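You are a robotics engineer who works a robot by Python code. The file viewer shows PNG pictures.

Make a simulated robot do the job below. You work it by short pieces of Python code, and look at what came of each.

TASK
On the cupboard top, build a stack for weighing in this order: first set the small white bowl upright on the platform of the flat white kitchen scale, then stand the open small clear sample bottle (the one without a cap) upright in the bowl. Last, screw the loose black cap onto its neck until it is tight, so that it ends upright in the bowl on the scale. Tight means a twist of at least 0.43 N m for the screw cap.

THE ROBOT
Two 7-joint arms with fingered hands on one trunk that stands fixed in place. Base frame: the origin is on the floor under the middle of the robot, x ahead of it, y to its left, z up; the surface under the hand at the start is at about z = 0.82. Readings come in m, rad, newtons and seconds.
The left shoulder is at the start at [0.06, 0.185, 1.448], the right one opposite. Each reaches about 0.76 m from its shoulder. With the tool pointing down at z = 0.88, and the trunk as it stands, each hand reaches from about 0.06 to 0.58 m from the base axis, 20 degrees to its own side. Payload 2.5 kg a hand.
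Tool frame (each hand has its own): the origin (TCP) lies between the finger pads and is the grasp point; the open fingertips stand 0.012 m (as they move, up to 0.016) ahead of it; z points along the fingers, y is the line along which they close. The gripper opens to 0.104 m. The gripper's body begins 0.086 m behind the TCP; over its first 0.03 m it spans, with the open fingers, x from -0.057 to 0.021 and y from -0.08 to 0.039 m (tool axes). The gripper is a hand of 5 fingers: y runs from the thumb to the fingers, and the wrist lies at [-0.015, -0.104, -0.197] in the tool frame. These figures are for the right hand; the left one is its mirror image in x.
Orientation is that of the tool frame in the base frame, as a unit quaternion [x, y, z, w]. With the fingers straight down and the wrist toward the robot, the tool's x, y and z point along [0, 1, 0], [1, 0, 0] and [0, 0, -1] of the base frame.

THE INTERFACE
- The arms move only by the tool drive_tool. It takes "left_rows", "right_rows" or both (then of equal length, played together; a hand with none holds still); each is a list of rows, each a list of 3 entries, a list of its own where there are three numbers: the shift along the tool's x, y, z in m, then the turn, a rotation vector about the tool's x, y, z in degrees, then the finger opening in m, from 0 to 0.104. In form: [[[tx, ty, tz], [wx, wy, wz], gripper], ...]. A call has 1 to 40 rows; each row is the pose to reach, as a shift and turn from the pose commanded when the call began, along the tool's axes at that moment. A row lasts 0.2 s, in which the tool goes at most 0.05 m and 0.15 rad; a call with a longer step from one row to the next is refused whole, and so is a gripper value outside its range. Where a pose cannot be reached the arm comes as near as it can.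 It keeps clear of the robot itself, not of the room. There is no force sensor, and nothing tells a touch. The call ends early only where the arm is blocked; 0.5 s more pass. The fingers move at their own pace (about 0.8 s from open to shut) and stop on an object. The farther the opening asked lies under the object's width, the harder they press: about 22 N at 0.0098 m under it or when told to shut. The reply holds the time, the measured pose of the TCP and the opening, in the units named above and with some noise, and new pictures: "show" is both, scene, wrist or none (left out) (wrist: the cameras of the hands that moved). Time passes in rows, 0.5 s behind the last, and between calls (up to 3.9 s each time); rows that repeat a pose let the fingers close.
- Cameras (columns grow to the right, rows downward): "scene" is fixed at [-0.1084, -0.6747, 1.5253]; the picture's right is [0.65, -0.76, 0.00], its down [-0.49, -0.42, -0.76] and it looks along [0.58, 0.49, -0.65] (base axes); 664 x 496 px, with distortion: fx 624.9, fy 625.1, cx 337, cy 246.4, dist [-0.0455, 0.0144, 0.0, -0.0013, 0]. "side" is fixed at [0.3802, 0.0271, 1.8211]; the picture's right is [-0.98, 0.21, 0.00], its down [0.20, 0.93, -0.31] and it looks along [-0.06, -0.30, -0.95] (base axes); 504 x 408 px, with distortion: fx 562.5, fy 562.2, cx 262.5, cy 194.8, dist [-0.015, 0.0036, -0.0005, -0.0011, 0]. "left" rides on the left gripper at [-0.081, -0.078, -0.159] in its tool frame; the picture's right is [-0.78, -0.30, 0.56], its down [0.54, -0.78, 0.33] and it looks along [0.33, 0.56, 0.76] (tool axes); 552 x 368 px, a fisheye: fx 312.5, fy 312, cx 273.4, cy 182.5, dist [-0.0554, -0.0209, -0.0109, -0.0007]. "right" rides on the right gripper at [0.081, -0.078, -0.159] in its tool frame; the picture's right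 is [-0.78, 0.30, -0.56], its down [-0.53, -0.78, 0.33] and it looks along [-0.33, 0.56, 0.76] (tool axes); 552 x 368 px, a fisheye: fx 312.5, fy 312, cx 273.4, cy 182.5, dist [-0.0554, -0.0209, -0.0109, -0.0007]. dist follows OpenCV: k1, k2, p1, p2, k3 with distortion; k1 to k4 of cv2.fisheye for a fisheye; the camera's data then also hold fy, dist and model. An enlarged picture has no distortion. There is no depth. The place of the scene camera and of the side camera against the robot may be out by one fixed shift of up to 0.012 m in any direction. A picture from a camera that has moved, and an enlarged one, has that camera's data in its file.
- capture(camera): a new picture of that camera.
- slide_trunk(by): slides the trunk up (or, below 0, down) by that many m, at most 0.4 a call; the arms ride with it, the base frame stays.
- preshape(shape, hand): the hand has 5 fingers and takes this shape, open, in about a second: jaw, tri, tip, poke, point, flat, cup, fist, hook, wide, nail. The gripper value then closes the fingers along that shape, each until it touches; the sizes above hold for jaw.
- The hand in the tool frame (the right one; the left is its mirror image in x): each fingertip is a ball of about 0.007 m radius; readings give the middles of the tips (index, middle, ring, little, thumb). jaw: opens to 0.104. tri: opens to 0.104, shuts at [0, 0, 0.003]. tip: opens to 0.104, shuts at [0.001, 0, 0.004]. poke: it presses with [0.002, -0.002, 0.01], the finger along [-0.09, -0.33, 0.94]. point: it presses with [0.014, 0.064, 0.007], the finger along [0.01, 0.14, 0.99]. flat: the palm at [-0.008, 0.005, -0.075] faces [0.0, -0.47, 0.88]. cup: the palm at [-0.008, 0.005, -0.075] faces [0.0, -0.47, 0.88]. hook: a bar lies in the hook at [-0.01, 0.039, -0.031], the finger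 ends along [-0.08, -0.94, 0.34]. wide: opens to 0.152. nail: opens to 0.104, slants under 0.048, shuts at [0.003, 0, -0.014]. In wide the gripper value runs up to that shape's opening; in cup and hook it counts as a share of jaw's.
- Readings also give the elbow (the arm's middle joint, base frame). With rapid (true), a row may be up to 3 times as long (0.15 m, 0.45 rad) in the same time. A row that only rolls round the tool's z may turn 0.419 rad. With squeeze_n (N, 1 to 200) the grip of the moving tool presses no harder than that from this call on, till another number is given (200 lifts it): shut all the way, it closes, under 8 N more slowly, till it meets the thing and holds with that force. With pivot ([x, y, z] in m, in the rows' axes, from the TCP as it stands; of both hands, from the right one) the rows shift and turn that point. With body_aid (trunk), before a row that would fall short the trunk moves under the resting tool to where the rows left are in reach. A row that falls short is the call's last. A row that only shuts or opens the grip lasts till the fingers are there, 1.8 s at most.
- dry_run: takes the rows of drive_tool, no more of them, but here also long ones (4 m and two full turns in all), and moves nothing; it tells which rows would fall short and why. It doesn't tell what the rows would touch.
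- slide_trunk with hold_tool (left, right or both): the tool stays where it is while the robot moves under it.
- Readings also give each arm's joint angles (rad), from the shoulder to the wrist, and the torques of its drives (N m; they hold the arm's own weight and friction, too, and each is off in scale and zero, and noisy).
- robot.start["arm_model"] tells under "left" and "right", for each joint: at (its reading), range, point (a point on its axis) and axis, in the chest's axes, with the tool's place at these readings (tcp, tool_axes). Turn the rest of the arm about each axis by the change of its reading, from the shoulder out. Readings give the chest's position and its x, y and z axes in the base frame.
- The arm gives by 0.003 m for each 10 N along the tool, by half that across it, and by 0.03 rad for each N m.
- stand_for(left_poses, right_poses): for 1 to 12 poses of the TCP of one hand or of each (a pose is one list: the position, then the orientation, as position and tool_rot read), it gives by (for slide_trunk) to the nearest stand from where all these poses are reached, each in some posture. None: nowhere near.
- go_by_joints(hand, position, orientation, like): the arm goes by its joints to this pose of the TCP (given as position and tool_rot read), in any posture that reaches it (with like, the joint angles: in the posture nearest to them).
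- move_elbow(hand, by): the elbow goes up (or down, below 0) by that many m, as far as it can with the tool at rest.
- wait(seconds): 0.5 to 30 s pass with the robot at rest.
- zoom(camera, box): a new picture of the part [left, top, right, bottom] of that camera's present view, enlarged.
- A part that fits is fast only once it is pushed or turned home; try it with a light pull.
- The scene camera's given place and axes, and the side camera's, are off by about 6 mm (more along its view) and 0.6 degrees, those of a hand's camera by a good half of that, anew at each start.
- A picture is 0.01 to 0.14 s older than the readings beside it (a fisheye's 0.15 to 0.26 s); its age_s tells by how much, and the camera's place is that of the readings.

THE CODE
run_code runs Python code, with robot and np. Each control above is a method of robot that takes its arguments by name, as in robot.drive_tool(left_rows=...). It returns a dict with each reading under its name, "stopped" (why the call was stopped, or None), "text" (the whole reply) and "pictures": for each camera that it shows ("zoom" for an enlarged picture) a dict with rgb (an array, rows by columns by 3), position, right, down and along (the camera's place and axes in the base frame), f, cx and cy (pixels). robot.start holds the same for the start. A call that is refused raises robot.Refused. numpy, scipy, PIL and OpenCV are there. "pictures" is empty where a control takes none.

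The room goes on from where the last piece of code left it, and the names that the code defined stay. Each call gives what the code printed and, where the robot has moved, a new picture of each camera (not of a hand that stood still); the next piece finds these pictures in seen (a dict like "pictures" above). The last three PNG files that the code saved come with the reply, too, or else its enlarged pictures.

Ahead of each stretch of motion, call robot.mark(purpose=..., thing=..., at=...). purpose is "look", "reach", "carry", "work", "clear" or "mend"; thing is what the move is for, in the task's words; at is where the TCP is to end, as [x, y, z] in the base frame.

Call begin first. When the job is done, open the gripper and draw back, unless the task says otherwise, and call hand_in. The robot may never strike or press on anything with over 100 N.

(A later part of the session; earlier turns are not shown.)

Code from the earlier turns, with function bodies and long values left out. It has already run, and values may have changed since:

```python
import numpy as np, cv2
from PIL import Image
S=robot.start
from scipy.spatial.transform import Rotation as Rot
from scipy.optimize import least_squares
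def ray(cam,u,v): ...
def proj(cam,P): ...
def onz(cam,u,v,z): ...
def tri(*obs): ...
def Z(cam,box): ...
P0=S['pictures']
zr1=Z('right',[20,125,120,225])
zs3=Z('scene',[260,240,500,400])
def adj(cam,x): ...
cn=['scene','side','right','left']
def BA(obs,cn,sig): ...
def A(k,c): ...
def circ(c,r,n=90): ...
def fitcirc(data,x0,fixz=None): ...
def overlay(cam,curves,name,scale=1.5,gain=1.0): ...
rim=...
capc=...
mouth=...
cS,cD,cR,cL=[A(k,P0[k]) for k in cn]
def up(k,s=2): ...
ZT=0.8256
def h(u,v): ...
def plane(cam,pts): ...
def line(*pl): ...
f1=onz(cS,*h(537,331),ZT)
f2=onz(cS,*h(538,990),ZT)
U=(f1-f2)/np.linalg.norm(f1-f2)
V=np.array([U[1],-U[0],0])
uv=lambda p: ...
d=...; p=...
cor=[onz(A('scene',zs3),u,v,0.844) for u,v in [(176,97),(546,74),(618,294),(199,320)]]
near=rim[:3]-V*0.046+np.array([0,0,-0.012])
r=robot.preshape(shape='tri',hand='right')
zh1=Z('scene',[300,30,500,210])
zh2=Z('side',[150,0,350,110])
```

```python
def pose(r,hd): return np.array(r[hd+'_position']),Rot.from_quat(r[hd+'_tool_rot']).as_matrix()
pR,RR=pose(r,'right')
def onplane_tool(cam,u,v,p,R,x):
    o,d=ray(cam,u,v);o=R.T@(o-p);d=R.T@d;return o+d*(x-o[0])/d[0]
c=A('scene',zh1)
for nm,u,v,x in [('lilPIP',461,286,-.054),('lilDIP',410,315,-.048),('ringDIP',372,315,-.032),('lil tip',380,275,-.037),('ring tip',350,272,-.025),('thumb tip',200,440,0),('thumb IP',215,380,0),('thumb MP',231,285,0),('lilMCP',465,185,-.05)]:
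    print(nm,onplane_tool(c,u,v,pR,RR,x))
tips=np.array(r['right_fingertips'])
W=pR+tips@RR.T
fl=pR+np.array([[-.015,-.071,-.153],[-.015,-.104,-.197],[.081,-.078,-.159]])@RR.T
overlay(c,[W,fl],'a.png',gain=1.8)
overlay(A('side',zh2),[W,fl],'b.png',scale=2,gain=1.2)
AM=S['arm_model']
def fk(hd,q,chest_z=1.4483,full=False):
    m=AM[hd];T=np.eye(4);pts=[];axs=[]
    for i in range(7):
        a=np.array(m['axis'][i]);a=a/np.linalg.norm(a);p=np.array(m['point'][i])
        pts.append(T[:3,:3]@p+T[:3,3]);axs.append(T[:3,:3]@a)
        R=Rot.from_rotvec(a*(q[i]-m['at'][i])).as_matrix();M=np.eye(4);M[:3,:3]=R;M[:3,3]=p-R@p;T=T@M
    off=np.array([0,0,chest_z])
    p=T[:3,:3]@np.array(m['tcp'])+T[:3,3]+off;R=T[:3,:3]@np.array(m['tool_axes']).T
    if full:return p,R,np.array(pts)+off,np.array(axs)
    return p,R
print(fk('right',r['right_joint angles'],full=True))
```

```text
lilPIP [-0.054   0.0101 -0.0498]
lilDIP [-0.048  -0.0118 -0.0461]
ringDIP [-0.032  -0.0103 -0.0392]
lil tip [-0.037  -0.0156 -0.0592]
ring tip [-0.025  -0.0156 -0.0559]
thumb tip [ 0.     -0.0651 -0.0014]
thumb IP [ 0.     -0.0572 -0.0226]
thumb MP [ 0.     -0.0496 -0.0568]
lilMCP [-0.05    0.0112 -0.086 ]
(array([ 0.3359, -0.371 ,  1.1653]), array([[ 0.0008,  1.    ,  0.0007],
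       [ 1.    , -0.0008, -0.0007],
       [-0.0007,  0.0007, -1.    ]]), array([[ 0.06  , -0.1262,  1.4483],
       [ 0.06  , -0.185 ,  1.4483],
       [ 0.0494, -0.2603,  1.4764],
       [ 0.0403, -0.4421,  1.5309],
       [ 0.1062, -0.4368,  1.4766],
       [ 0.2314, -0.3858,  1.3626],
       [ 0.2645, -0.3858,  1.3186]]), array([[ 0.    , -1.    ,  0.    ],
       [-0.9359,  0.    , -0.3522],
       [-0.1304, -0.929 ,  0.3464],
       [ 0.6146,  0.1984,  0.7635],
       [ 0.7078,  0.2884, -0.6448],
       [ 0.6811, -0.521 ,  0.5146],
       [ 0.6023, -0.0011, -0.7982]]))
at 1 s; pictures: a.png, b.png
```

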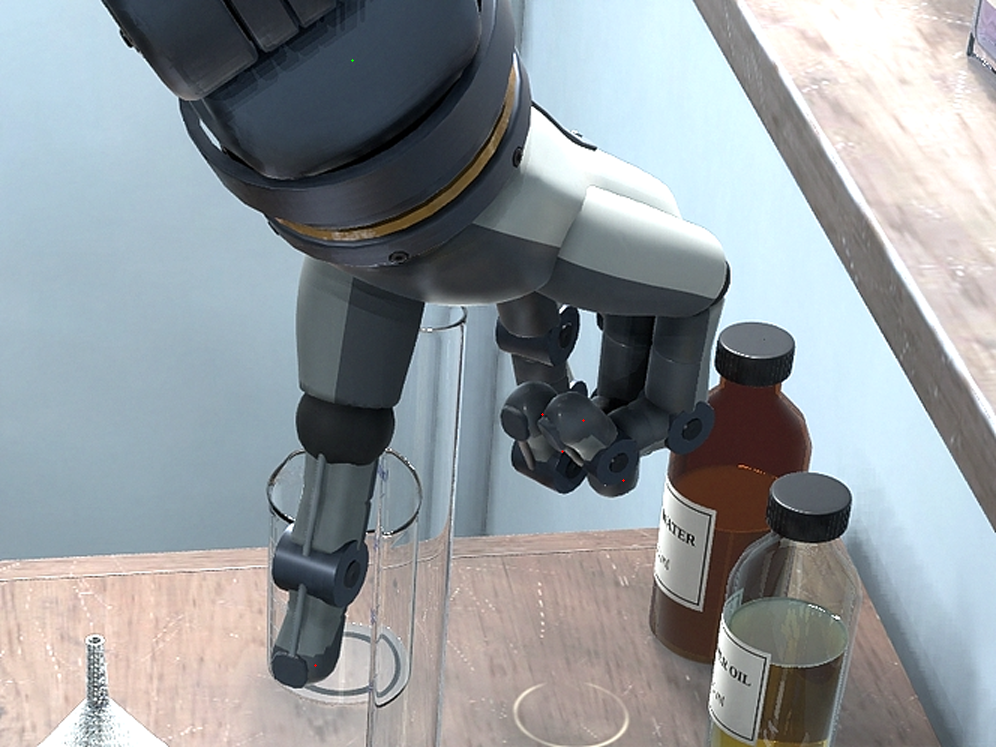

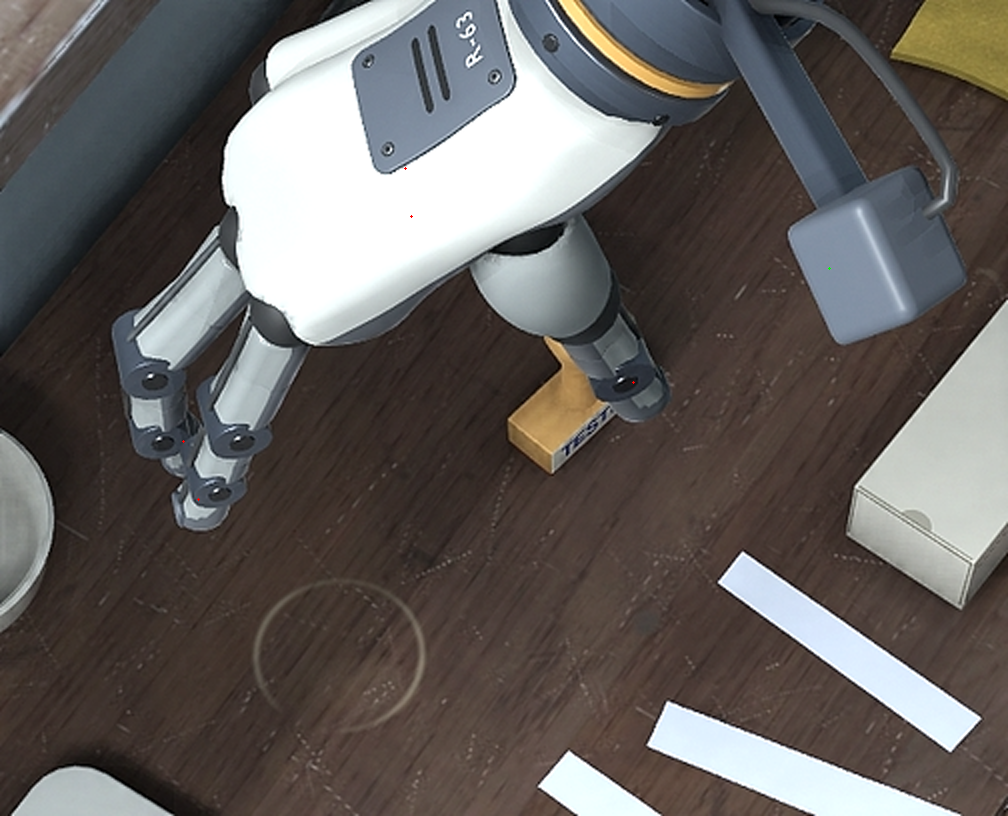

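```python
cd=A('side',zh2)
for nm,u,v,x in [('idxDIP',219,493,.019),('idxPIP',239,439,.020),('idxMCP',272,320,.022),('midDIP',162,441,0),('midPIP',154,381,0),('midMCP',232,235,-.003),('thIP',624,383,.01),('idxtip',200,508,.0097),('thtip',640,397,0),('midtip',180,455,-.009)]:
    print(nm,onplane_tool(cd,*h(u,v),pR,RR,x))
cr=robot.capture(camera='right')['pictures']['right']
zrh=Z('right',[200,100,420,368])
zsh=Z('scene',[220,0,420,150])
zlh=Z('side',[0,100,220,380])
```

```text
idxDIP [ 0.019   0.052  -0.0143]
idxPIP [ 0.02    0.0443 -0.0389]
idxMCP [ 0.022   0.0315 -0.0885]
midDIP [ 0.      0.0636 -0.0123]
midPIP [ 0.      0.0618 -0.0395]
midMCP [-0.003   0.0364 -0.0874]
thIP [ 0.01   -0.0546 -0.015 ]
idxtip [0.0097 0.0579 0.0068]
thtip [ 0.     -0.0617  0.0096]
midtip [-0.009   0.0604  0.0103]
at 1 s; pictures: 016_zoom.png, 017_zoom.png, 018_zoom.png
```

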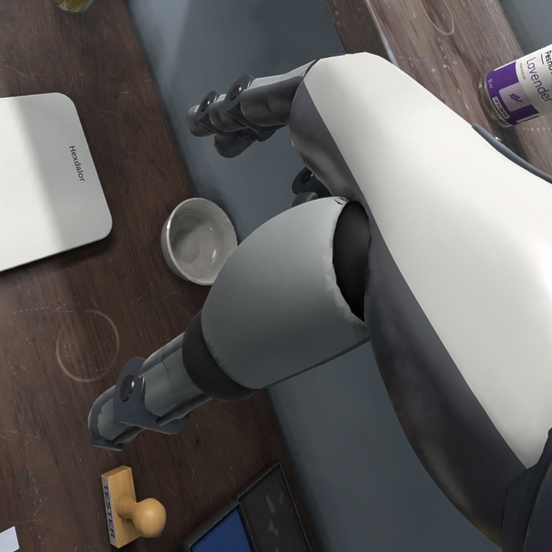

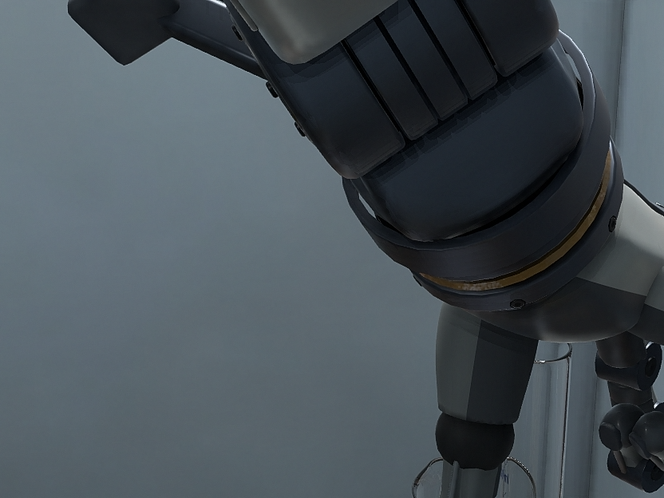

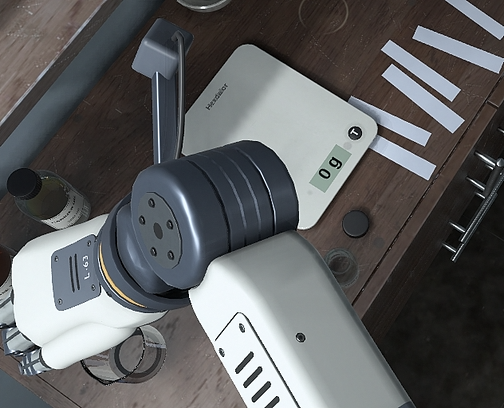

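```python
def seg(a,b,r0,r1=None,n=None):
    a=np.array(a,float);b=np.array(b,float);r1=r0 if r1 is None else r1
    n=n or max(2,int(np.linalg.norm(b-a)/(0.7*min(r0,r1)))+1)
    t=np.linspace(0,1,n)[:,None];return np.c_[a+(b-a)*t,r0+(r1-r0)*t]
def finger(mcp,L,tip,k,a3):
    def f(q):
        a=np.array([q[0],q[0]-q[1],q[0]-q[1]*(1+k)+a3]);d=np.c_[np.sin(a),np.cos(a)]*np.array(L)[:,None]
        return np.array(mcp[1:])+np.cumsum(d,0)
    q=least_squares(lambda q:f(q)[-1]-tip[1:],[.5,.4],bounds=([-1,0],[1.5,1.6])).x
    J=f(q);xs=np.linspace(mcp[0],tip[0],4)
    return [np.array(mcp)]+[np.r_[xs[i+1],J[i]] for i in range(3)]
CAM_AL=np.array([-.335,.556,.761]);CAM_R=np.array([-.776,.297,-.556]);CAM_D=np.array([-.535,-.777,.332])
def handmodel(w,hd='right'):
    y=w/2+0.007;G={}
    I=finger([.012,.019,-.080],[.048,.026,.018],np.array([.0097,y,.003]),1.0,.2)
    M=finger([-.011,.024,-.079],[.050,.032,.018],np.array([-.009,y,.004]),1.0,.1)
    for nm,F in(('idx',I),('mid',M)):
        G[nm]=np.vstack([seg(F[0],F[1],.0105,.010),seg(F[1],F[2],.009,.0085),seg(F[2],F[3],.008,.007)])
    s=(0.06-y)
    T=[np.array([0,-.038,-.100]),np.array([0,-.046+s*.2,-.054]),np.array([0,-.054+s*.65,-.021]),np.array([0,-y,.0026])]
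    G['thumb']=np.vstack([seg(T[0],T[0]*.3+T[1]*.7,.019,.015),seg(T[1],T[2],.0105,.010),seg(T[2],T[3],.009,.008)])
    G['curl']=np.vstack([seg([-.030,.018,-.084],[-.031,.024,-.038],.010),seg([-.031,.024,-.038],[-.028,-.005,-.035],.0085),seg([-.028,-.005,-.035],[-.025,-.008,-.051],.008),
        seg([-.047,.012,-.088],[-.048,.017,-.045],.010),seg([-.048,.017,-.045],[-.043,-.004,-.040],.0085),seg([-.043,-.004,-.040],[-.037,-.009,-.054],.008)])
    G['palm']=np.vstack([seg([x,.016,-.088],[x*.6-.006,-.045,-.120],.016,.026) for x in(.008,-.008,-.025,-.042)])
    G['wrist']=np.vstack([seg([-.015,-.056,-.133],[-.015,-.068,-.149],.044,n=2),seg([-.015,-.075,-.159],[-.015,-.118,-.215],.040)])
    c=np.array([.081,-.078,-.159])-CAM_AL*.016
    G['cam']=np.vstack([[np.r_[c+a*CAM_AL*.008+b*CAM_R*.008+d*CAM_D*.008,.012] for a in(-1,1) for b in(-1,1) for d in(-1,1)],seg(c,[0.01,-.078,-.162],.009)])
    if hd=='left':
        for k in G:G[k]=G[k]*[-1,1,1,1]
    return G
def place(G,p,R): return {k:np.c_[v[:,:3]@R.T+p,v[:,3]] for k,v in G.items()}
def armsph(hd,q,cz):
    p,R,pts,ax=fk(hd,q,cz,True)
    return {'fore':seg(pts[3],pts[5],.05,.043),'upper':seg(pts[1],pts[3],.055,.05)}
def draw(cam,G,name,scale=1.5,gain=1.4):
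    im=overlay(cam,[],None,scale,gain)
    for k,v in G.items():
        for s in v:
            u=proj(cam,s[:3])[0];u2=proj(cam,s[:3]+np.array(cam['right'])*s[3])[0]
            cv2.circle(im,tuple(int(x) for x in u*scale),int(np.linalg.norm(u2-u)*scale),(255,60,60),1)
    Image.fromarray(im).save(name)
G=place(handmodel(.102),pR,RR)
draw(A('scene',zh1),G,'a.png');draw(A('side',zh2),G,'b.png',2,1)
pL,RL=pose(r,'left')
draw(A('side',zlh),{**place(handmodel(.102,'left'),pL,RL),**armsph('left',r['left_joint angles'],1.4483)},'c.png',2,1)
```

```text
at 1 s; pictures: a.png, b.png, c.png
```

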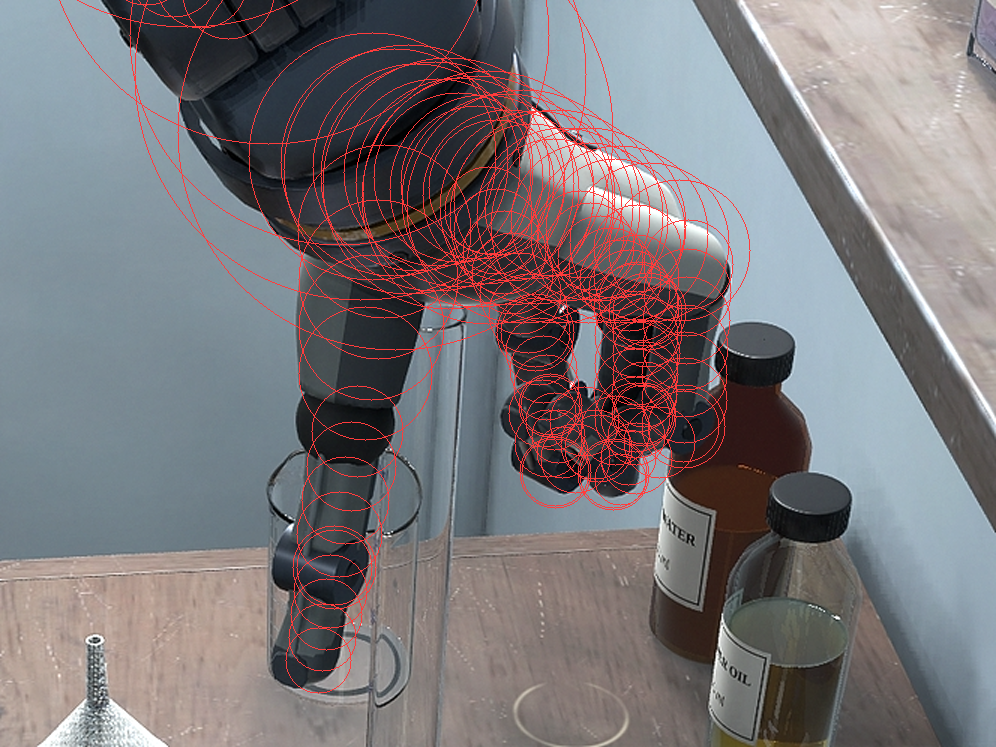

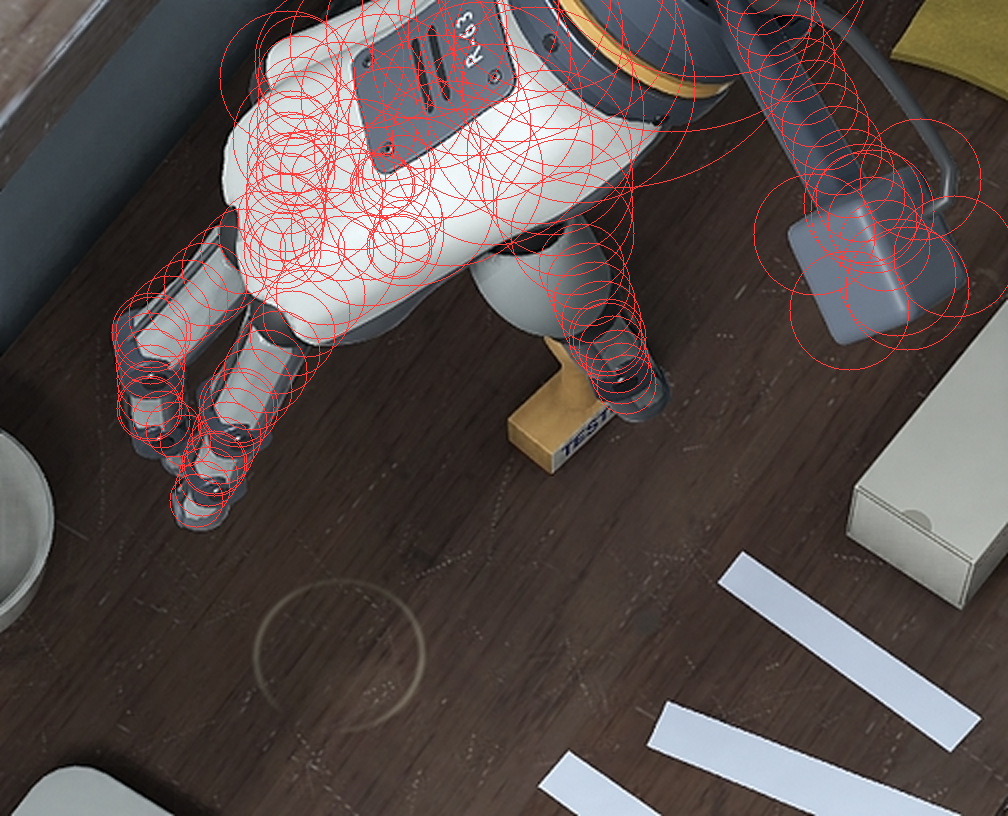

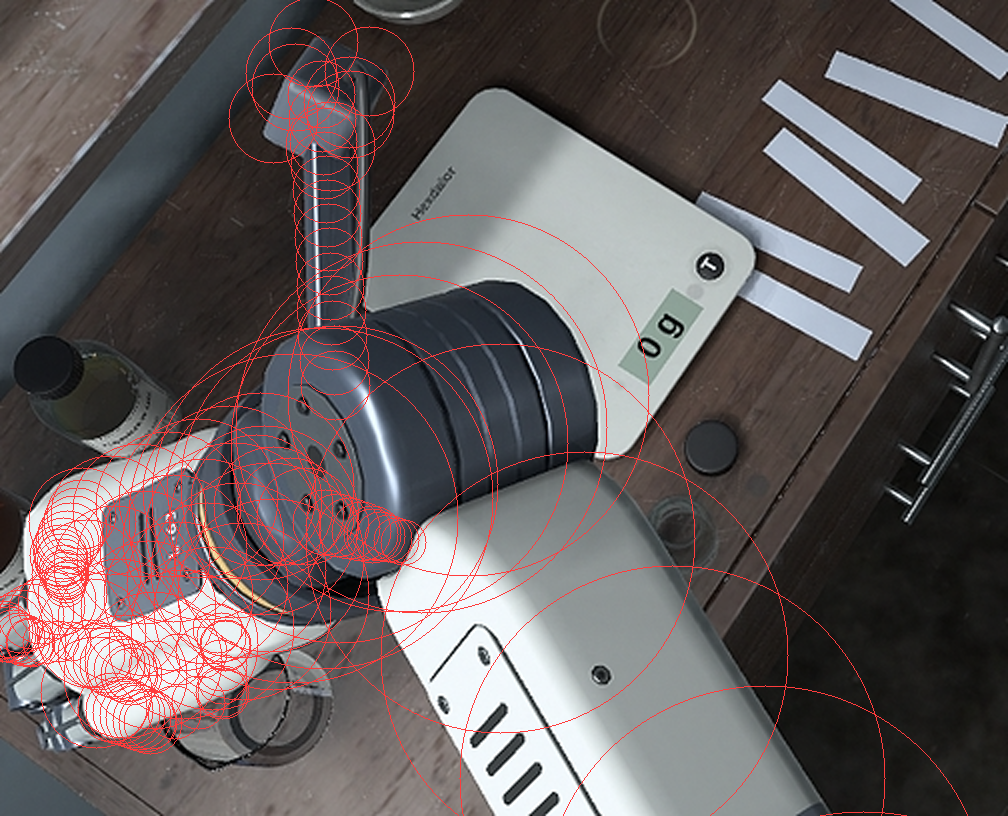

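```python
zb=Z('scene',[262,212,316,284])
def avgzoom(cam,box,n=4):
    zs=[Z(cam,box) for i in range(n)];c=dict(zs[0]);c['rgb']=np.mean([z['rgb'].astype(float) for z in zs],0).astype(np.uint8);return c
def stretch(c,lo=None,hi=None):
    c=dict(c);im=c['rgb'].astype(float);lo=np.percentile(im,2) if lo is None else lo;hi=np.percentile(im,92) if hi is None else hi
    c['rgb']=np.clip((im-lo)/(hi-lo)*255,0,255).astype(np.uint8);return c
zb=avgzoom('scene',[262,212,316,284])
bc=np.array([0.3995,-0.1378])
overlay(stretch(A('scene',zb),30,130),[circ([*bc,ZT+hh],rr,50) for hh,rr in [(0,.0205),(.052,.0205),(.063,.0136),(.077,.0136)]],'a.png',2)
overlay(stretch(A('scene',zb),30,130),[],'b.png',2)
overlay(stretch(A('right',zr1),30,160),[circ([*bc,ZT+hh],rr,50) for hh,rr in [(0,.0205),(.052,.0205),(.063,.0136),(.077,.0136)]],'c.png',2)
```

```text
at 1 s; pictures: a.png, b.png, c.png
```

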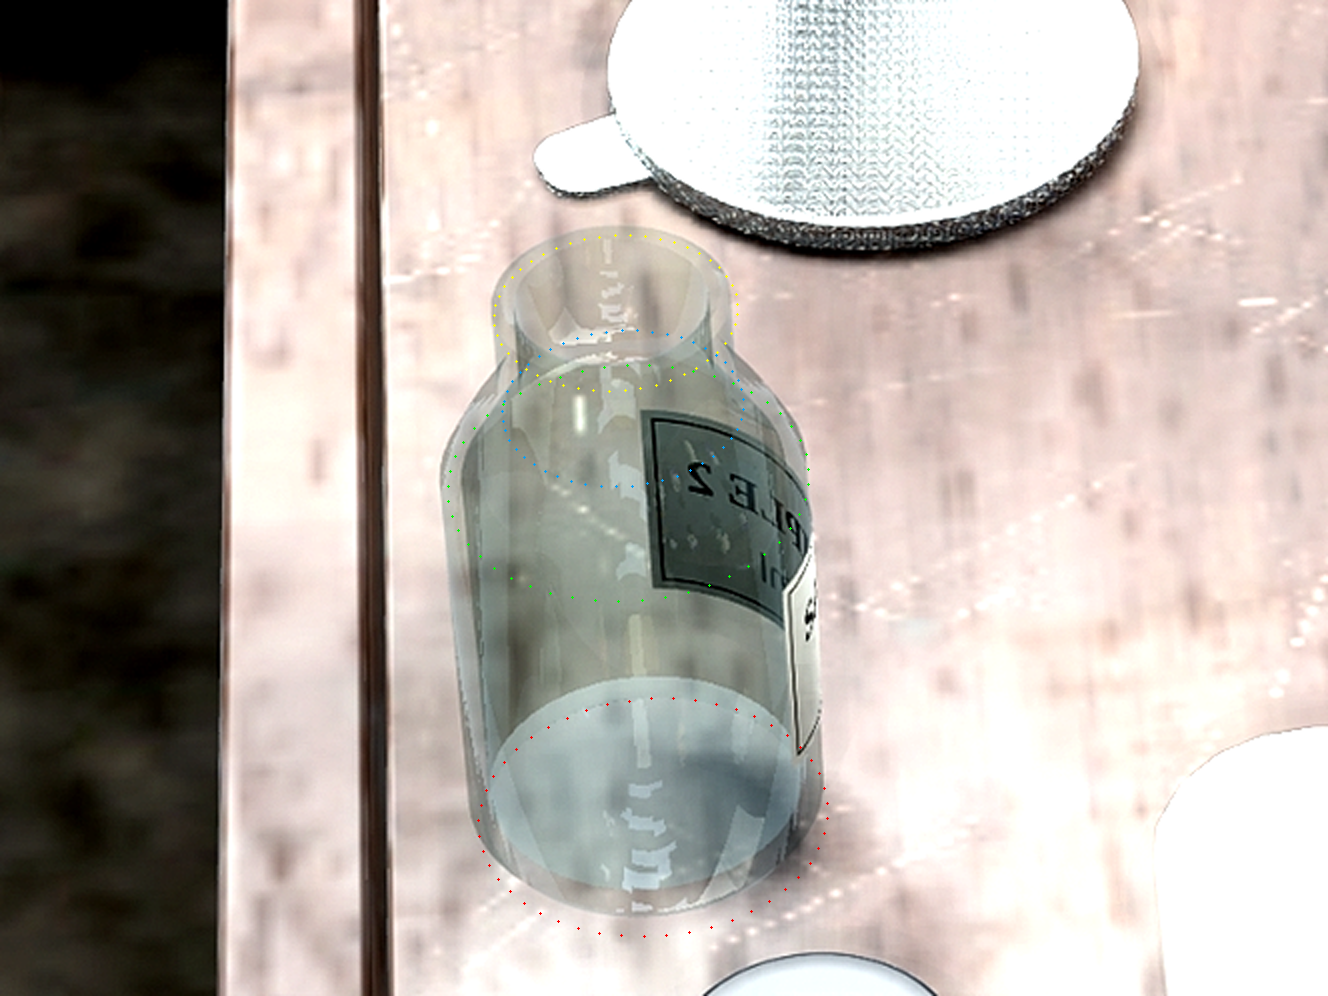

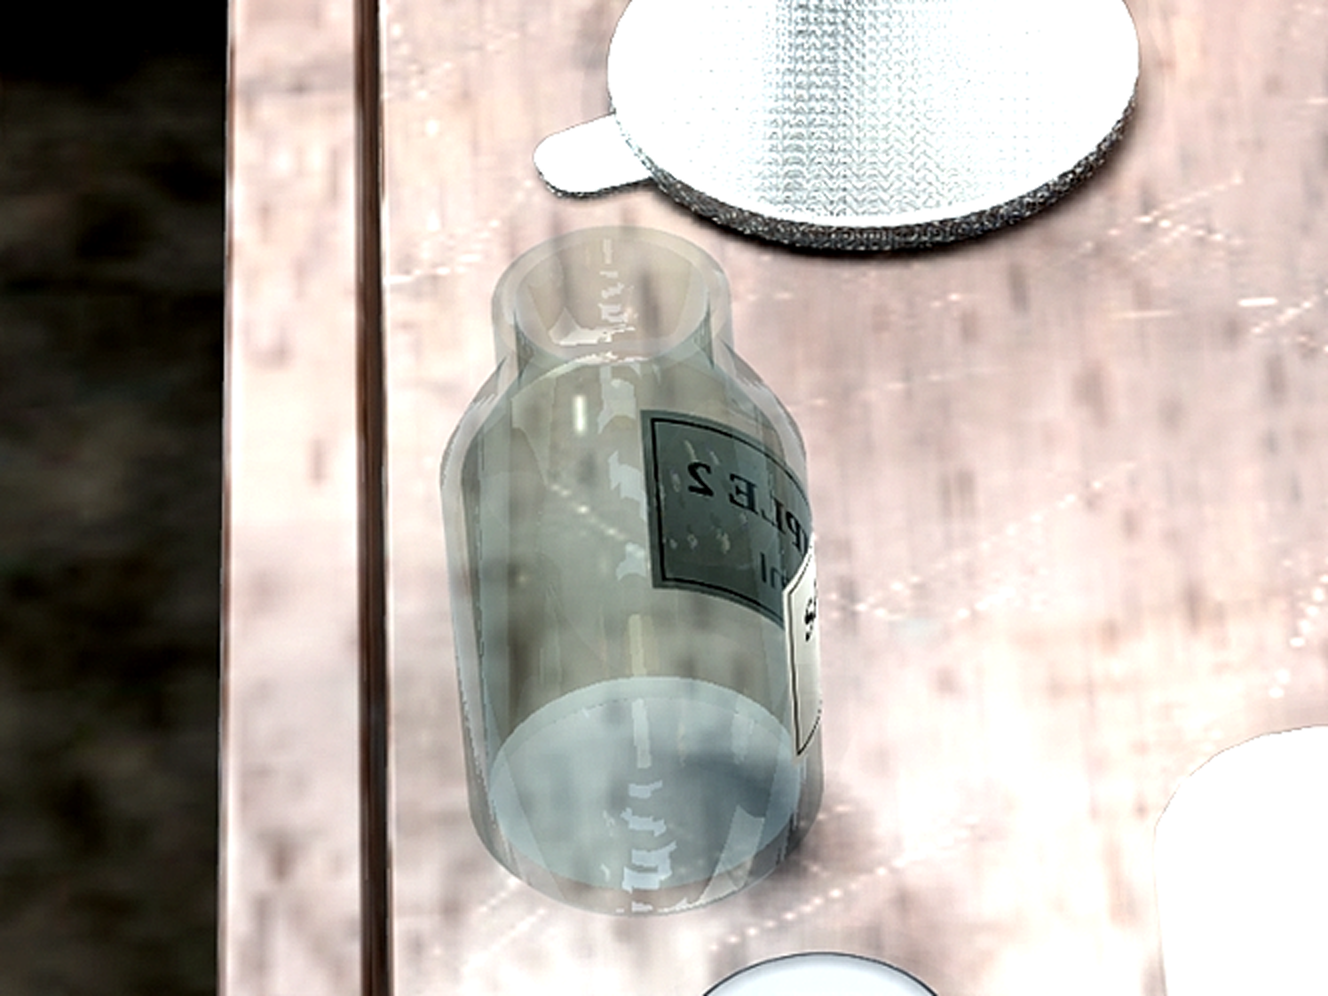

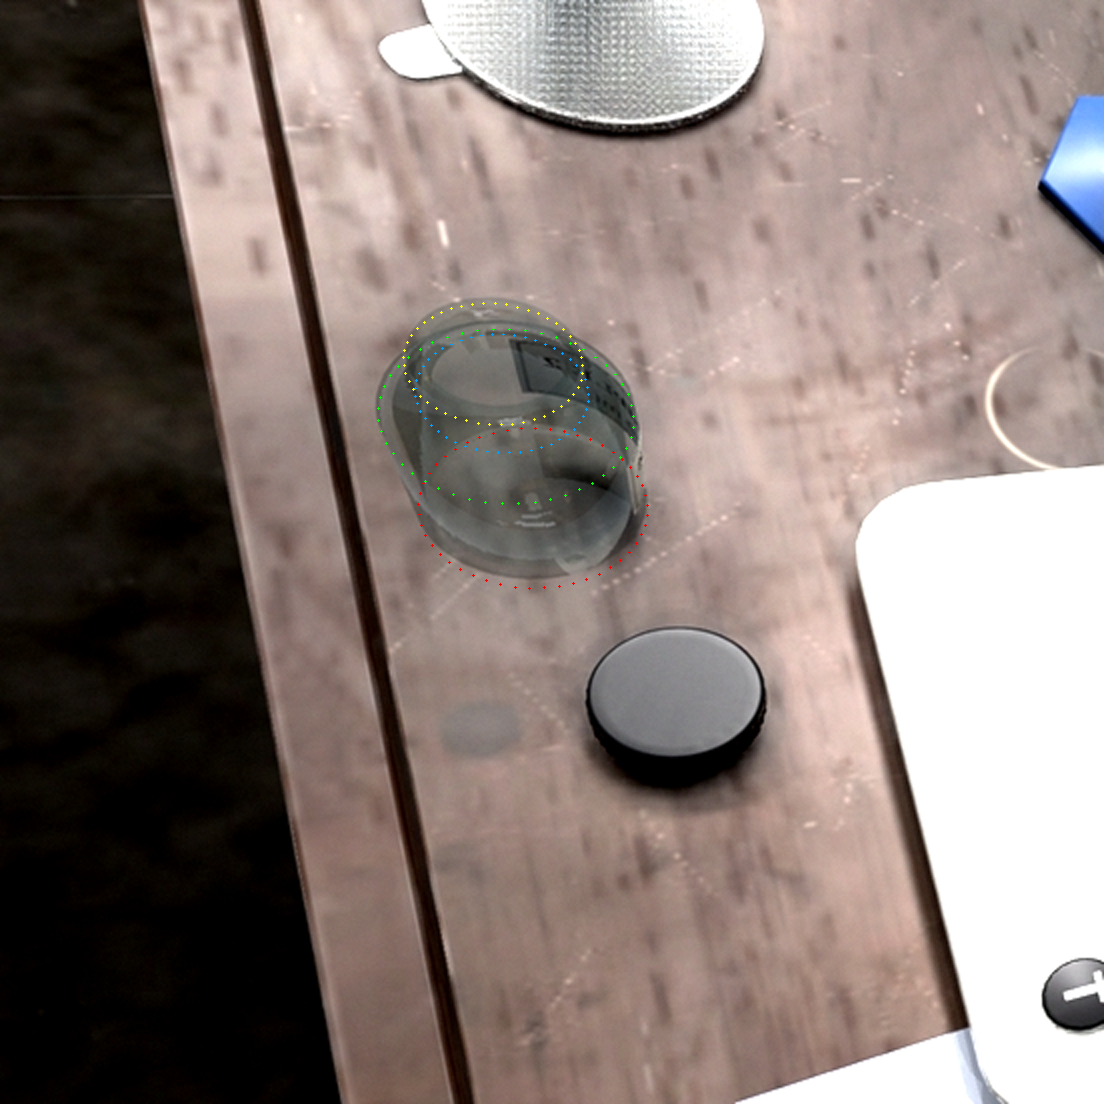

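```python
from scipy.spatial.distance import cdist
_hm={}
def handmodel(w,hd='right'):
    key=(round(w,4),hd)
    if key in _hm:return _hm[key]
    y=w/2+0.007;G={}
    I=finger([.012,.019,-.080],[.048,.026,.018],np.array([.0097,y,.003]),1.0,.2)
    M=finger([-.011,.024,-.079],[.050,.032,.018],np.array([-.009,y,.004]),1.0,.1)
    for nm,F in(('idx',I),('mid',M)):
        G[nm]=np.vstack([seg(F[0],F[1],.0105,.010),seg(F[1],F[2],.009,.0085),seg(F[2],F[3],.008,.007)])
    s=(0.06-y)
    T=[np.array([0.002,-.026,-.088]),np.array([0.001,-.044+s*.2,-.051]),np.array([0,-.054+s*.65,-.021]),np.array([0,-y,.0026])]
    G['thumb']=np.vstack([seg(T[0],T[0]*.3+T[1]*.7,.018,.015),seg(T[1],T[2],.0105,.010),seg(T[2],T[3],.009,.008)])
    G['curl']=np.vstack([seg([-.030,.018,-.084],[-.031,.024,-.038],.010),seg([-.031,.024,-.038],[-.028,-.005,-.035],.0085),seg([-.028,-.005,-.035],[-.025,-.008,-.051],.008),
        seg([-.047,.012,-.088],[-.048,.017,-.045],.010),seg([-.048,.017,-.045],[-.043,-.004,-.040],.0085),seg([-.043,-.004,-.040],[-.037,-.009,-.054],.008)])
    G['palm']=np.vstack([seg([x,.016,-.088],[x*.6-.006,-.045,-.120],.015,.025) for x in(.008,-.008,-.025,-.042)])
    G['wrist']=np.vstack([seg([-.015,-.056,-.133],[-.015,-.068,-.149],.043,n=2),seg([-.015,-.075,-.159],[-.015,-.116,-.213],.038)])
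    c=np.array([.081,-.078,-.159])-CAM_AL*.014
    G['cam']=np.vstack([[np.r_[c+a*CAM_AL*.008+b*CAM_R*.008+d*CAM_D*.008,.009] for a in(-1,1) for b in(-1,1) for d in(-1,1)],seg(c,[0.01,-.078,-.162],.008)])
    if hd=='left':
        for k in G:G[k]=G[k]*[-1,1,1,1]
    _hm[key]=G;return G
def flat(G):
    return np.vstack(list(G.values())),sum([[k]*len(v) for k,v in G.items()],[])
def gap(G1,G2):
    a,na=flat(G1);b,nb=flat(G2);D=cdist(a[:,:3],b[:,:3])-a[:,3:4]-b[:,3][None];i,j=np.unravel_index(D.argmin(),D.shape);return D[i,j],na[i],nb[j]
Rx=lambda a:Rot.from_euler('x',a,degrees=True).as_matrix()
Ry=lambda a:Rot.from_euler('y',a,degrees=True).as_matrix()
Rz=lambda a:Rot.from_euler('z',a,degrees=True).as_matrix()
RD=np.array([[0,1,0],[1,0,0],[0,0,-1.]])
def Rr(psi,ly=0,lx=0):  # right: fingers' heading psi; ly lean to little-finger side; lx lean to thumb side
    return Rz(psi)@RD@Ry(ly)@Rx(-lx)
def Rl(B,th,roll=0):    # left: hand lies toward bearing B, th under the horizontal
    return Rz(B-90)@RD@Ry(-(90-th))@Rz(roll)
print(Rl(0,45),Rr(0,20,0),Rr(0,0,10),sep='\n')
bowlprof=np.array([(.0195,0),(.030,.004),(.039,.013),(.0445,.024),(.0478,.0335)])
def bowlgap(G,c=(0,0,0)):
    a,na=flat(G);rr=np.hypot(a[:,0]-c[0],a[:,1]-c[1]);pr=np.vstack([np.linspace(bowlprof[i],bowlprof[i+1],6) for i in range(4)])
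    D=cdist(np.c_[rr,a[:,2]-c[2]],pr).min(1)-a[:,3]-.0017;return D.min(),na[D.argmin()]
for th in(30,35,40,45,50):
  for hL in (.044,.047,.050):
    print(th,hL,[ (round(g[0],4),g[1]) for g in [bowlgap(place(handmodel(w,'left'),np.array([0,0,hL]),Rl(0,th))) for w in(.042,.056)]])
```

```text
[[ 0.7071  0.     -0.7071]
 [ 0.     -1.     -0.    ]
 [-0.7071  0.     -0.7071]]
[[ 0.      1.      0.    ]
 [ 0.9397  0.      0.342 ]
 [ 0.342   0.     -0.9397]]
[[ 0.      0.9848  0.1736]
 [ 1.      0.      0.    ]
 [ 0.      0.1736 -0.9848]]
30 0.044 [(np.float64(-0.007), 'curl'), (np.float64(-0.007), 'curl')]
30 0.047 [(np.float64(-0.004), 'curl'), (np.float64(-0.004), 'curl')]
30 0.05 [(np.float64(-0.0017), 'curl'), (np.float64(-0.0017), 'curl')]
35 0.044 [(np.float64(-0.0032), 'mid'), (np.float64(-0.0038), 'mid')]
35 0.047 [(np.float64(-0.0005), 'mid'), (np.float64(-0.001), 'mid')]
35 0.05 [(np.float64(0.0004), 'curl'), (np.float64(0.0004), 'curl')]
40 0.044 [(np.float64(-0.0024), 'mid'), (np.float64(-0.0031), 'mid')]
40 0.047 [(np.float64(0.0003), 'mid'), (np.float64(-0.0003), 'mid')]
40 0.05 [(np.float64(0.0032), 'mid'), (np.float64(0.0026), 'mid')]
45 0.044 [(np.float64(-0.0016), 'mid'), (np.float64(-0.0024), 'mid')]
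45 0.047 [(np.float64(0.0012), 'mid'), (np.float64(0.0004), 'mid')]
45 0.05 [(np.float64(0.0041), 'mid'), (np.float64(0.0033), 'mid')]
50 0.044 [(np.float64(-0.0007), 'mid'), (np.float64(-0.0017), 'mid')]
50 0.047 [(np.float64(0.0021), 'mid'), (np.float64(0.0012), 'mid')]
50 0.05 [(np.float64(0.0051), 'mid'), (np.float64(0.0039), 'mid')]
at 1 s; pictures: none, as the robot has not moved
```

```python
def rng(th,roll,ly,lx,hL=.050,hR=.076,m=.004,verbose=False):
    GL=place(handmodel(.042,'left'),np.array([0,0,hL]),Rl(0,th,roll));ok=[];out=[]
    for d in range(-90,181,10):
        R=Rr(-90+d,ly,lx);p=np.array([0,0,hR])-R@np.array([0,0,.003])
        g=min(gap(GL,place(handmodel(w),p,R)) for w in(.033,.046));out.append((d,round(g[0]*1000),g[1],g[2]))
        if g[0]>m:ok.append(d)
    if verbose:print(out)
    return ok
for th in(35,40,45):
  for ly in(0,10,20,30,40):
    for lx in(0,8):
        print(th,ly,lx,rng(th,0,ly,lx))
rng(38,0,0,0,verbose=True);rng(38,0,20,0,verbose=True)
```

```text
35 0 0 [-90]
35 0 8 []
35 10 0 []
35 10 8 []
35 20 0 []
35 20 8 []
35 30 0 []
35 30 8 []
35 40 0 []
35 40 8 []
40 0 0 [-90]
40 0 8 []
40 10 0 []
40 10 8 []
40 20 0 []
40 20 8 []
40 30 0 []
40 30 8 []
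40 40 0 []
40 40 8 []
45 0 0 []
45 0 8 []
45 10 0 []
45 10 8 []
45 20 0 []
45 20 8 []
45 30 0 []
45 30 8 []
45 40 0 []
45 40 8 []
[(-90, 7, 'idx', 'thumb'), (-80, -1, 'cam', 'wrist'), (-70, -10, 'cam', 'wrist'), (-60, -16, 'cam', 'wrist'), (-50, -16, 'cam', 'wrist'), (-40, -11, 'cam', 'wrist'), (-30, -4, 'thumb', 'thumb'), (-20, -3, 'idx', 'idx'), (-10, -6, 'cam', 'cam'), (0, -9, 'cam', 'cam'), (10, -9, 'cam', 'cam'), (20, -10, 'idx', 'idx'), (30, -11, 'idx', 'idx'), (40, -15, 'idx', 'mid'), (50, -16, 'idx', 'mid'), (60, -16, 'idx', 'mid'), (70, -15, 'idx', 'mid'), (80, -14, 'idx', 'mid'), (90, -10, 'palm', 'mid'), (100, -9, 'palm', 'mid'), (110, -6, 'palm', 'mid'), (120, -6, 'thumb', 'mid'), (130, -10, 'thumb', 'mid'), (140, -11, 'thumb', 'mid'), (150, -10, 'thumb', 'mid'), (160, -7, 'thumb', 'mid'), (170, -4, 'thumb', 'mid'), (180, -3, 'idx', 'thumb')]
[(-90, -38, 'cam', 'wrist'), (-80, -38, 'cam', 'wrist'), (-70, -22, 'cam', 'wrist'), (-60, -7, 'cam', 'wrist'), (-50, -1, 'thumb', 'thumb'), (-40, -4, 'thumb', 'thumb'), (-30, -4, 'thumb', 'thumb'), (-20, -2, 'thumb', 'thumb'), (-10, -3, 'idx', 'idx'), (0, -4, 'idx', 'idx'), (10, -4, 'idx', 'mid'), (20, -8, 'idx', 'mid'), (30, -11, 'idx', 'mid'), (40, -15, 'idx', 'mid'), (50, -15, 'idx', 'mid'), (60, -15, 'idx', 'mid'), (70, -16, 'idx', 'mid'), (80, -18, 'idx', 'mid'), (90, -18, 'idx', 'mid'), (100, -16, 'palm', 'mid'), (110, -14, 'palm', 'mid'), (120, -15, 'idx', 'curl'), (130, -14, 'idx', 'curl'), (140, -13, 'thumb', 'mid'), (150, -23, 'palm', 'curl'), (160, -22, 'palm', 'curl'), (170, -20, 'palm', 'curl'), (180, -17, 'thumb', 'curl')]
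at 1 s; pictures: none, as the robot has not moved
```

```python
_hm2={}
def hm(w,hd,shape):
    if shape=='tri':return handmodel(w,hd)
    key=(round(w,4),hd)
    if key in _hm2:return _hm2[key]
    G=dict(handmodel(w,'right'));y=w/2+.007
    F=finger([.012,.019,-.080],[.048,.026,.018],np.array([.003,y,.004]),1.0,.2)
    G['idx']=np.vstack([seg(F[0],F[1],.0105,.010),seg(F[1],F[2],.009,.0085),seg(F[2],F[3],.008,.007)])
    G['mid']=np.vstack([seg([-.011,.024,-.079],[-.011,.030,-.033],.010),seg([-.011,.030,-.033],[-.010,.001,-.030],.0085),seg([-.010,.001,-.030],[-.009,-.003,-.046],.008)])
    if hd=='left':
        for k in G:G[k]=G[k]*[-1,1,1,1]
    _hm2[key]=G;return G
def scan(th,roll,ly,lx,sL,sR,hL,hR=.076,ds=range(-90,131,10),wo=.044):
    GL=place(hm(.042,'left',sL),np.array([0,0,hL]),Rl(0,th,roll));out=[]
    for d in ds:
        R=Rr(-90+d,ly,lx);p=np.array([0,0,hR])-R@np.array([0,0,.003])
        g=min(gap(GL,place(hm(w,'right',sR),p,R)) for w in(.033,wo));out.append((d,g[0]*1000,g[1],g[2]))
    return out
def minh(th,roll,sL,m=.002):
    for hL in np.arange(.034,.06,.001):
        if min(bowlgap(place(hm(w,'left',sL),np.array([0,0,hL]),Rl(0,th,roll)))[0] for w in(.042,.052))>m:return round(hL,3)
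print('      ',' '.join('%4d'%d for d in range(-90,131,10)))
for sL in('tip','tri'):
 for th in (32,38,45,52):
  hL=minh(th,0,sL);print(sL,th,hL)
  for sR,ly in(('tri',0),('tri',20),('tri',30),('tip',20),('tip',40),('tip',55)):
    print(sR,'%2d'%ly,' '.join('%4d'%o[1] for o in scan(th,0,ly,0,sL,sR,hL)))
```

```text
-90  -80  -70  -60  -50  -40  -30  -20  -10    0   10   20   30   40   50   60   70   80   90  100  110  120  130
tip 32 0.057
tri  0   -4   -3   -2   -4   -1   -4   -5   -5   -4   -6   -6   -7   -8  -12  -13  -13  -13   -9   -5   -5   -6   -4   -7
tri 20  -32  -24   -5    1   -1   -4   -5   -5   -2   -3   -4   -7  -10  -13  -15  -16  -17  -15  -13  -12  -10  -12  -10
tri 30  -34  -14    0    0   -2   -4   -6   -5   -2   -2   -5   -9  -11  -14  -16  -15  -15  -16  -18  -17  -15  -18  -17
tip 20  -32  -24   -5    1   -1   -4   -5   -5   -2   -3   -4   -4   -5   -6   -5   -4   -3   -3   -3   -6  -10  -12  -10
tip 40  -11   -3    0   -1   -3   -4   -6   -5   -2   -2   -3   -4   -4   -6   -7   -6   -5   -8  -10  -12  -15  -17  -15
tip 55  -10   -4   -5   -3   -4   -4   -6   -5   -2   -2   -3   -3   -4   -6   -7   -8   -9  -15  -17  -16  -15  -15  -17
tip 38 0.05
tri  0   -3   -2  -10  -15  -16  -10   -3   -1   -5   -8   -9   -8  -10  -12  -16  -15  -14  -13   -9   -8   -5   -5   -9
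tri 20  -37  -37  -21   -6    0   -2   -3   -1    0   -1   -1   -4   -7  -13  -14  -14  -16  -17  -17  -15  -13  -14  -13
tri 30  -39  -26   -8    1    0   -2   -3   -1    0    0   -1   -5   -9  -13  -15  -16  -17  -18  -17  -17  -16  -16  -18
tip 20  -37  -37  -21   -6    0   -2   -3   -1    0    0   -2   -2   -5   -7   -7   -6   -4   -2   -3   -4  -10  -14  -13
tip 40  -15   -8   -1    0   -1   -2   -3   -1    0    0   -1   -2   -3   -7   -8   -7   -7   -7  -11  -13  -13  -14  -15
tip 55  -11   -7   -3   -2   -2   -3   -3   -1    0    0   -1   -1   -3   -6   -9   -9  -10  -12  -16  -16  -17  -15  -16
tip 45 0.041
tri  0   -2   -4  -15  -22  -28  -28  -21  -11    0   -4   -6   -9  -12  -12  -15  -16  -16  -16  -15  -15  -13  -10  -12
tri 20  -42  -41  -41  -27  -10    0    0    1    2    0   -3   -5   -8  -11  -16  -16  -16  -16  -16  -22  -21  -17  -17
tri 30  -42  -36  -25   -8    0    0    0    1    3    0   -1   -3   -7  -12  -17  -16  -16  -15  -14  -20  -22  -22  -18
tip 20  -42  -41  -41  -27  -10    0    0    1    3    2    0   -3   -6   -9  -11  -10   -8   -6   -5   -7   -9  -16  -17
tip 40  -18  -11   -8   -1    0    0    0    1    3    3    0   -2   -4   -7  -10  -11  -11  -11  -12  -16  -16  -15  -16
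tip 55  -10   -9   -6   -1    0    0    0    1    3    3    1   -1   -4   -6  -10  -12  -12  -14  -16  -17  -15  -15  -16
tip 52 0.036
tri  0   -9   -7  -11  -23  -32  -35  -38  -31  -21   -9   -9  -12  -15  -15  -16  -15  -16  -21  -21  -21  -22  -17  -18
tri 20  -28  -41  -47  -47  -31  -15   -1    0    0   -3   -6   -9  -12  -15  -15  -14  -14  -13  -17  -20  -23  -24  -20
tri 30  -41  -33  -31  -23   -9   -1   -1    0    1   -2   -4   -8  -10  -14  -16  -16  -15  -15  -14  -17  -19  -23  -25
tip 20  -28  -41  -47  -47  -31  -15   -1    0    3    1   -3   -6  -10  -14  -14  -14  -14  -13  -14  -13  -12  -13  -20
tip 40  -23  -11   -9   -6   -3   -1   -1    0    3    1   -2   -5   -8  -10  -15  -15  -15  -15  -17  -18  -19  -18  -21
tip 55  -17  -13  -11   -6   -2   -1   -1    0    3    2   -1   -4   -7  -11  -14  -15  -17  -15  -17  -18  -22  -20  -23
tri 32 0.057
tri  0   10    4   -2   -4   -1   -4   -5   -6   -6   -7   -7   -8  -11  -14  -14  -14  -13   -9   -5   -2   -1   -4   -7
tri 20  -32  -24   -5    1   -1   -4   -5   -5   -4   -6   -8  -11  -13  -14  -16  -16  -16  -15  -14  -12  -11  -12  -10
tri 30  -34  -14    2    0   -2   -4   -6   -5   -5   -8   -9  -12  -15  -14  -15  -16  -15  -16  -17  -17  -17  -17  -17
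tip 20  -32  -24   -5    1   -1   -4   -5   -5   -5   -5   -6   -5   -6   -6   -5   -4   -1   -1   -3   -7  -11  -12  -10
tip 40  -11    0    0   -1   -3   -4   -6   -5   -4   -5   -5   -5   -5   -6   -7   -7   -6   -9  -11  -14  -17  -16  -15
tip 55  -10   -4   -5   -3   -4   -4   -6   -5   -4   -4   -5   -5   -6   -8   -7   -9  -11  -16  -16  -16  -14  -16  -17
tri 38 0.05
tri  0    6    0  -10  -15  -16  -10   -3   -2   -5   -8   -9   -9  -10  -14  -15  -15  -14  -13   -9   -8   -5   -5   -9
tri 20  -37  -37  -21   -6    0   -2   -3   -1   -2   -3   -4   -7  -11  -14  -14  -14  -15  -17  -17  -15  -13  -15  -13
tri 30  -39  -26   -8    1    0   -2   -3   -1    0   -2   -5   -8  -12  -15  -15  -16  -15  -16  -16  -17  -16  -16  -18
tip 20  -37  -37  -21   -6    0   -2   -3   -1    0   -2   -3   -3   -7   -8   -7   -6   -4   -2   -4   -6  -11  -15  -13
tip 40  -15   -8   -1    0   -1   -2   -3   -1    0   -2   -2   -3   -4   -8   -8   -8   -8   -9  -12  -13  -14  -15  -15
tip 55  -11   -7   -3   -2   -2   -3   -3   -1    0   -1   -2   -3   -4   -7   -9  -10  -10  -14  -17  -16  -16  -16  -16
tri 45 0.049
tri  0   -1   -5  -16  -23  -28  -29  -22  -11   -5  -11  -11  -12  -14  -15  -15  -16  -16  -18  -17  -16  -12  -13  -14
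tri 20  -36  -41  -41  -26  -10   -4   -5   -3   -3   -4   -6  -10  -12  -16  -15  -16  -15  -14  -14  -19  -17  -16  -17
tri 30  -37  -30  -20   -8   -2   -4   -5   -3   -2   -2   -5   -9  -14  -14  -14  -14  -12  -11  -11  -14  -20  -19  -20
tip 20  -36  -41  -41  -26  -10   -4   -5   -3   -1   -3   -4   -7  -11  -11  -12  -12  -10   -9  -10  -10  -14  -16  -17
tip 40  -15  -15  -12   -6   -4   -4   -5   -3   -1   -2   -4   -5   -9  -11  -13  -13  -13  -14  -16  -16  -17  -18  -17
tip 55  -16  -11   -7   -5   -5   -4   -5   -3   -1   -2   -3   -5   -8  -11  -12  -15  -16  -17  -18  -16  -17  -18  -19
tri 52 0.048
tri  0  -11   -9  -12  -23  -33  -37  -39  -32  -21  -16  -16  -16  -17  -18  -18  -15  -14  -21  -19  -20  -17  -18  -21
tri 20  -33  -44  -42  -41  -29  -14   -8   -6   -7   -7  -10  -13  -15  -16  -17  -18  -18  -15  -13  -21  -20  -23  -20
tri 30  -42  -28  -22  -17  -12  -10   -6   -6   -3   -4   -8  -12  -15  -17  -14  -15  -17  -18  -15  -16  -19  -20  -23
tip 20  -33  -44  -42  -41  -29  -14   -8   -6   -7   -7   -7  -12  -14  -14  -15  -15  -17  -14  -16  -16  -15  -16  -17
tip 40  -27  -14  -13  -12   -9   -8   -6   -6   -3   -3   -5   -8  -13  -14  -15  -17  -17  -18  -15  -17  -17  -17  -16
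tip 55  -22  -17  -11  -10   -8   -7   -7   -6   -3   -3   -5   -7  -11  -14  -15  -17  -15  -14  -12  -17  -15  -18  -21
at 1 s; pictures: none, as the robot has not moved
```

```python
import itertools,time
t0=time.time()
_fl={}
def FL(w,hd,s):
    k=(w,hd,s)
    if k not in _fl:_fl[k]=flat(hm(w,hd,s))
    return _fl[k]
def gaps(th,roll,ly,lx,sL,sR,hL,hR,ds,wo=.042):
    a,na=FL(.042,'left',sL);A_=a[:,:3]@Rl(0,th,roll).T+[0,0,hL];out=[]
    b=np.vstack([FL(.033,'right',sR)[0],FL(wo,'right',sR)[0]]);rs=a[:,3:4]+b[:,3][None]
    for d in ds:
        R=Rr(-90+d,ly,lx);p=np.array([0,0,hR])-R@np.array([0,0,.003])
        out.append((cdist(A_,b[:,:3]@R.T+p)-rs).min())
    return np.array(out)*1000
ds=np.arange(-180,180,15)
res=[]
for sL,th,roll in itertools.product(('tip','tri'),(34,38,42,46),(-12,0,12)):
    hL=minh(th,roll,sL,.0015)
    if hL is None or hL>.0525:continue
    for sR,ly,lx in [('tri',a,b) for a in(-20,-10,0,10,20) for b in(-8,0,8)]+[('tip',a,b) for a in(-30,0,30,50) for b in(-8,0,8)]:
        hR=.077-(abs(np.sin(np.radians(ly)))*.0095 if sR=='tri' else 0)-abs(np.sin(np.radians(lx)))*.0235*0.7
        g=gaps(th,roll,ly,lx,sL,sR,hL,hR,ds);gg=np.r_[g,g]
        for W in(3,5):
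            m=np.array([gg[i:i+W+1].min() for i in range(len(ds))]);i=m.argmax()
            res.append((W*15,round(m[i],1),ds[i],sL,th,roll,hL,sR,ly,lx,round(hR,4)))
print(time.time()-t0)
for W in(45,75):
  for sR in('tri','tip'):
    for x in sorted([x for x in res if x[0]==W and x[7]==sR],key=lambda x:-x[1])[:10]:print(*x)
    print()
```

```text
3.6493117809295654
45 4.9 -105 tri 38 0 0.049 tri 0 -8 0.0747
45 2.3 -105 tri 38 0 0.049 tri -10 -8 0.0731
45 1.6 -105 tri 42 12 0.044 tri 10 -8 0.0731
45 1.1 -90 tip 42 12 0.044 tri 0 -8 0.0747
45 1.0 -90 tri 42 12 0.044 tri 0 0 0.077
45 0.7 -150 tip 38 -12 0.05 tri 0 0 0.077
45 0.7 -90 tip 46 12 0.04 tri 0 -8 0.0747
45 0.5 -150 tip 38 0 0.049 tri 0 -8 0.0747
45 0.5 -150 tip 42 -12 0.046 tri -10 0 0.0754
45 0.5 -120 tip 42 0 0.044 tri 0 -8 0.0747

45 4.9 -105 tri 38 0 0.049 tip 0 -8 0.0747
45 3.0 -150 tip 38 -12 0.05 tip -30 -8 0.0747
45 2.9 -90 tri 38 12 0.049 tip 0 0 0.077
45 2.3 -75 tip 46 12 0.04 tip 0 -8 0.0747
45 2.3 -75 tip 46 12 0.04 tip 50 -8 0.0747
45 2.2 -165 tip 38 -12 0.05 tip -30 0 0.077
45 2.0 75 tri 38 12 0.049 tip -30 8 0.0747
45 2.0 -90 tri 42 12 0.044 tip 0 -8 0.0747
45 1.7 -60 tip 46 0 0.04 tip 30 -8 0.0747
45 1.6 -150 tip 42 -12 0.046 tip -30 -8 0.0747

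75 1.2 -120 tri 38 0 0.049 tri 0 -8 0.0747
75 0.4 -135 tri 38 0 0.049 tri -10 -8 0.0731
75 0.3 -150 tip 38 0 0.049 tri 0 -8 0.0747
75 -0.5 -165 tip 42 0 0.044 tri 0 -8 0.0747
75 -0.7 -120 tip 42 0 0.044 tri -10 -8 0.0731
75 -1.1 -165 tip 38 0 0.049 tri -10 -8 0.0731
75 -1.3 -135 tri 38 0 0.049 tri -20 -8 0.0715
75 -1.4 -150 tri 42 0 0.049 tri 0 -8 0.0747
75 -1.5 -180 tip 38 0 0.049 tri 0 0 0.077
75 -1.6 -150 tip 42 -12 0.046 tri -10 -8 0.0731

75 1.2 -120 tri 38 0 0.049 tip 0 -8 0.0747
75 0.5 -60 tip 42 0 0.044 tip 50 0 0.077
75 0.3 -150 tip 38 0 0.049 tip 0 -8 0.0747
75 0.1 75 tip 42 12 0.044 tip -30 8 0.0747
75 -0.1 -165 tip 42 -12 0.046 tip -30 -8 0.0747
75 -0.2 60 tip 38 0 0.049 tip 0 8 0.0747
75 -0.2 60 tri 38 0 0.049 tip 0 8 0.0747
75 -0.2 60 tri 38 12 0.049 tip -30 8 0.0747
75 -0.5 -165 tip 42 0 0.044 tip 0 -8 0.0747
75 -0.7 75 tri 38 12 0.049 tip -30 0 0.077
at 1 s; pictures: none, as the robot has not moved
```

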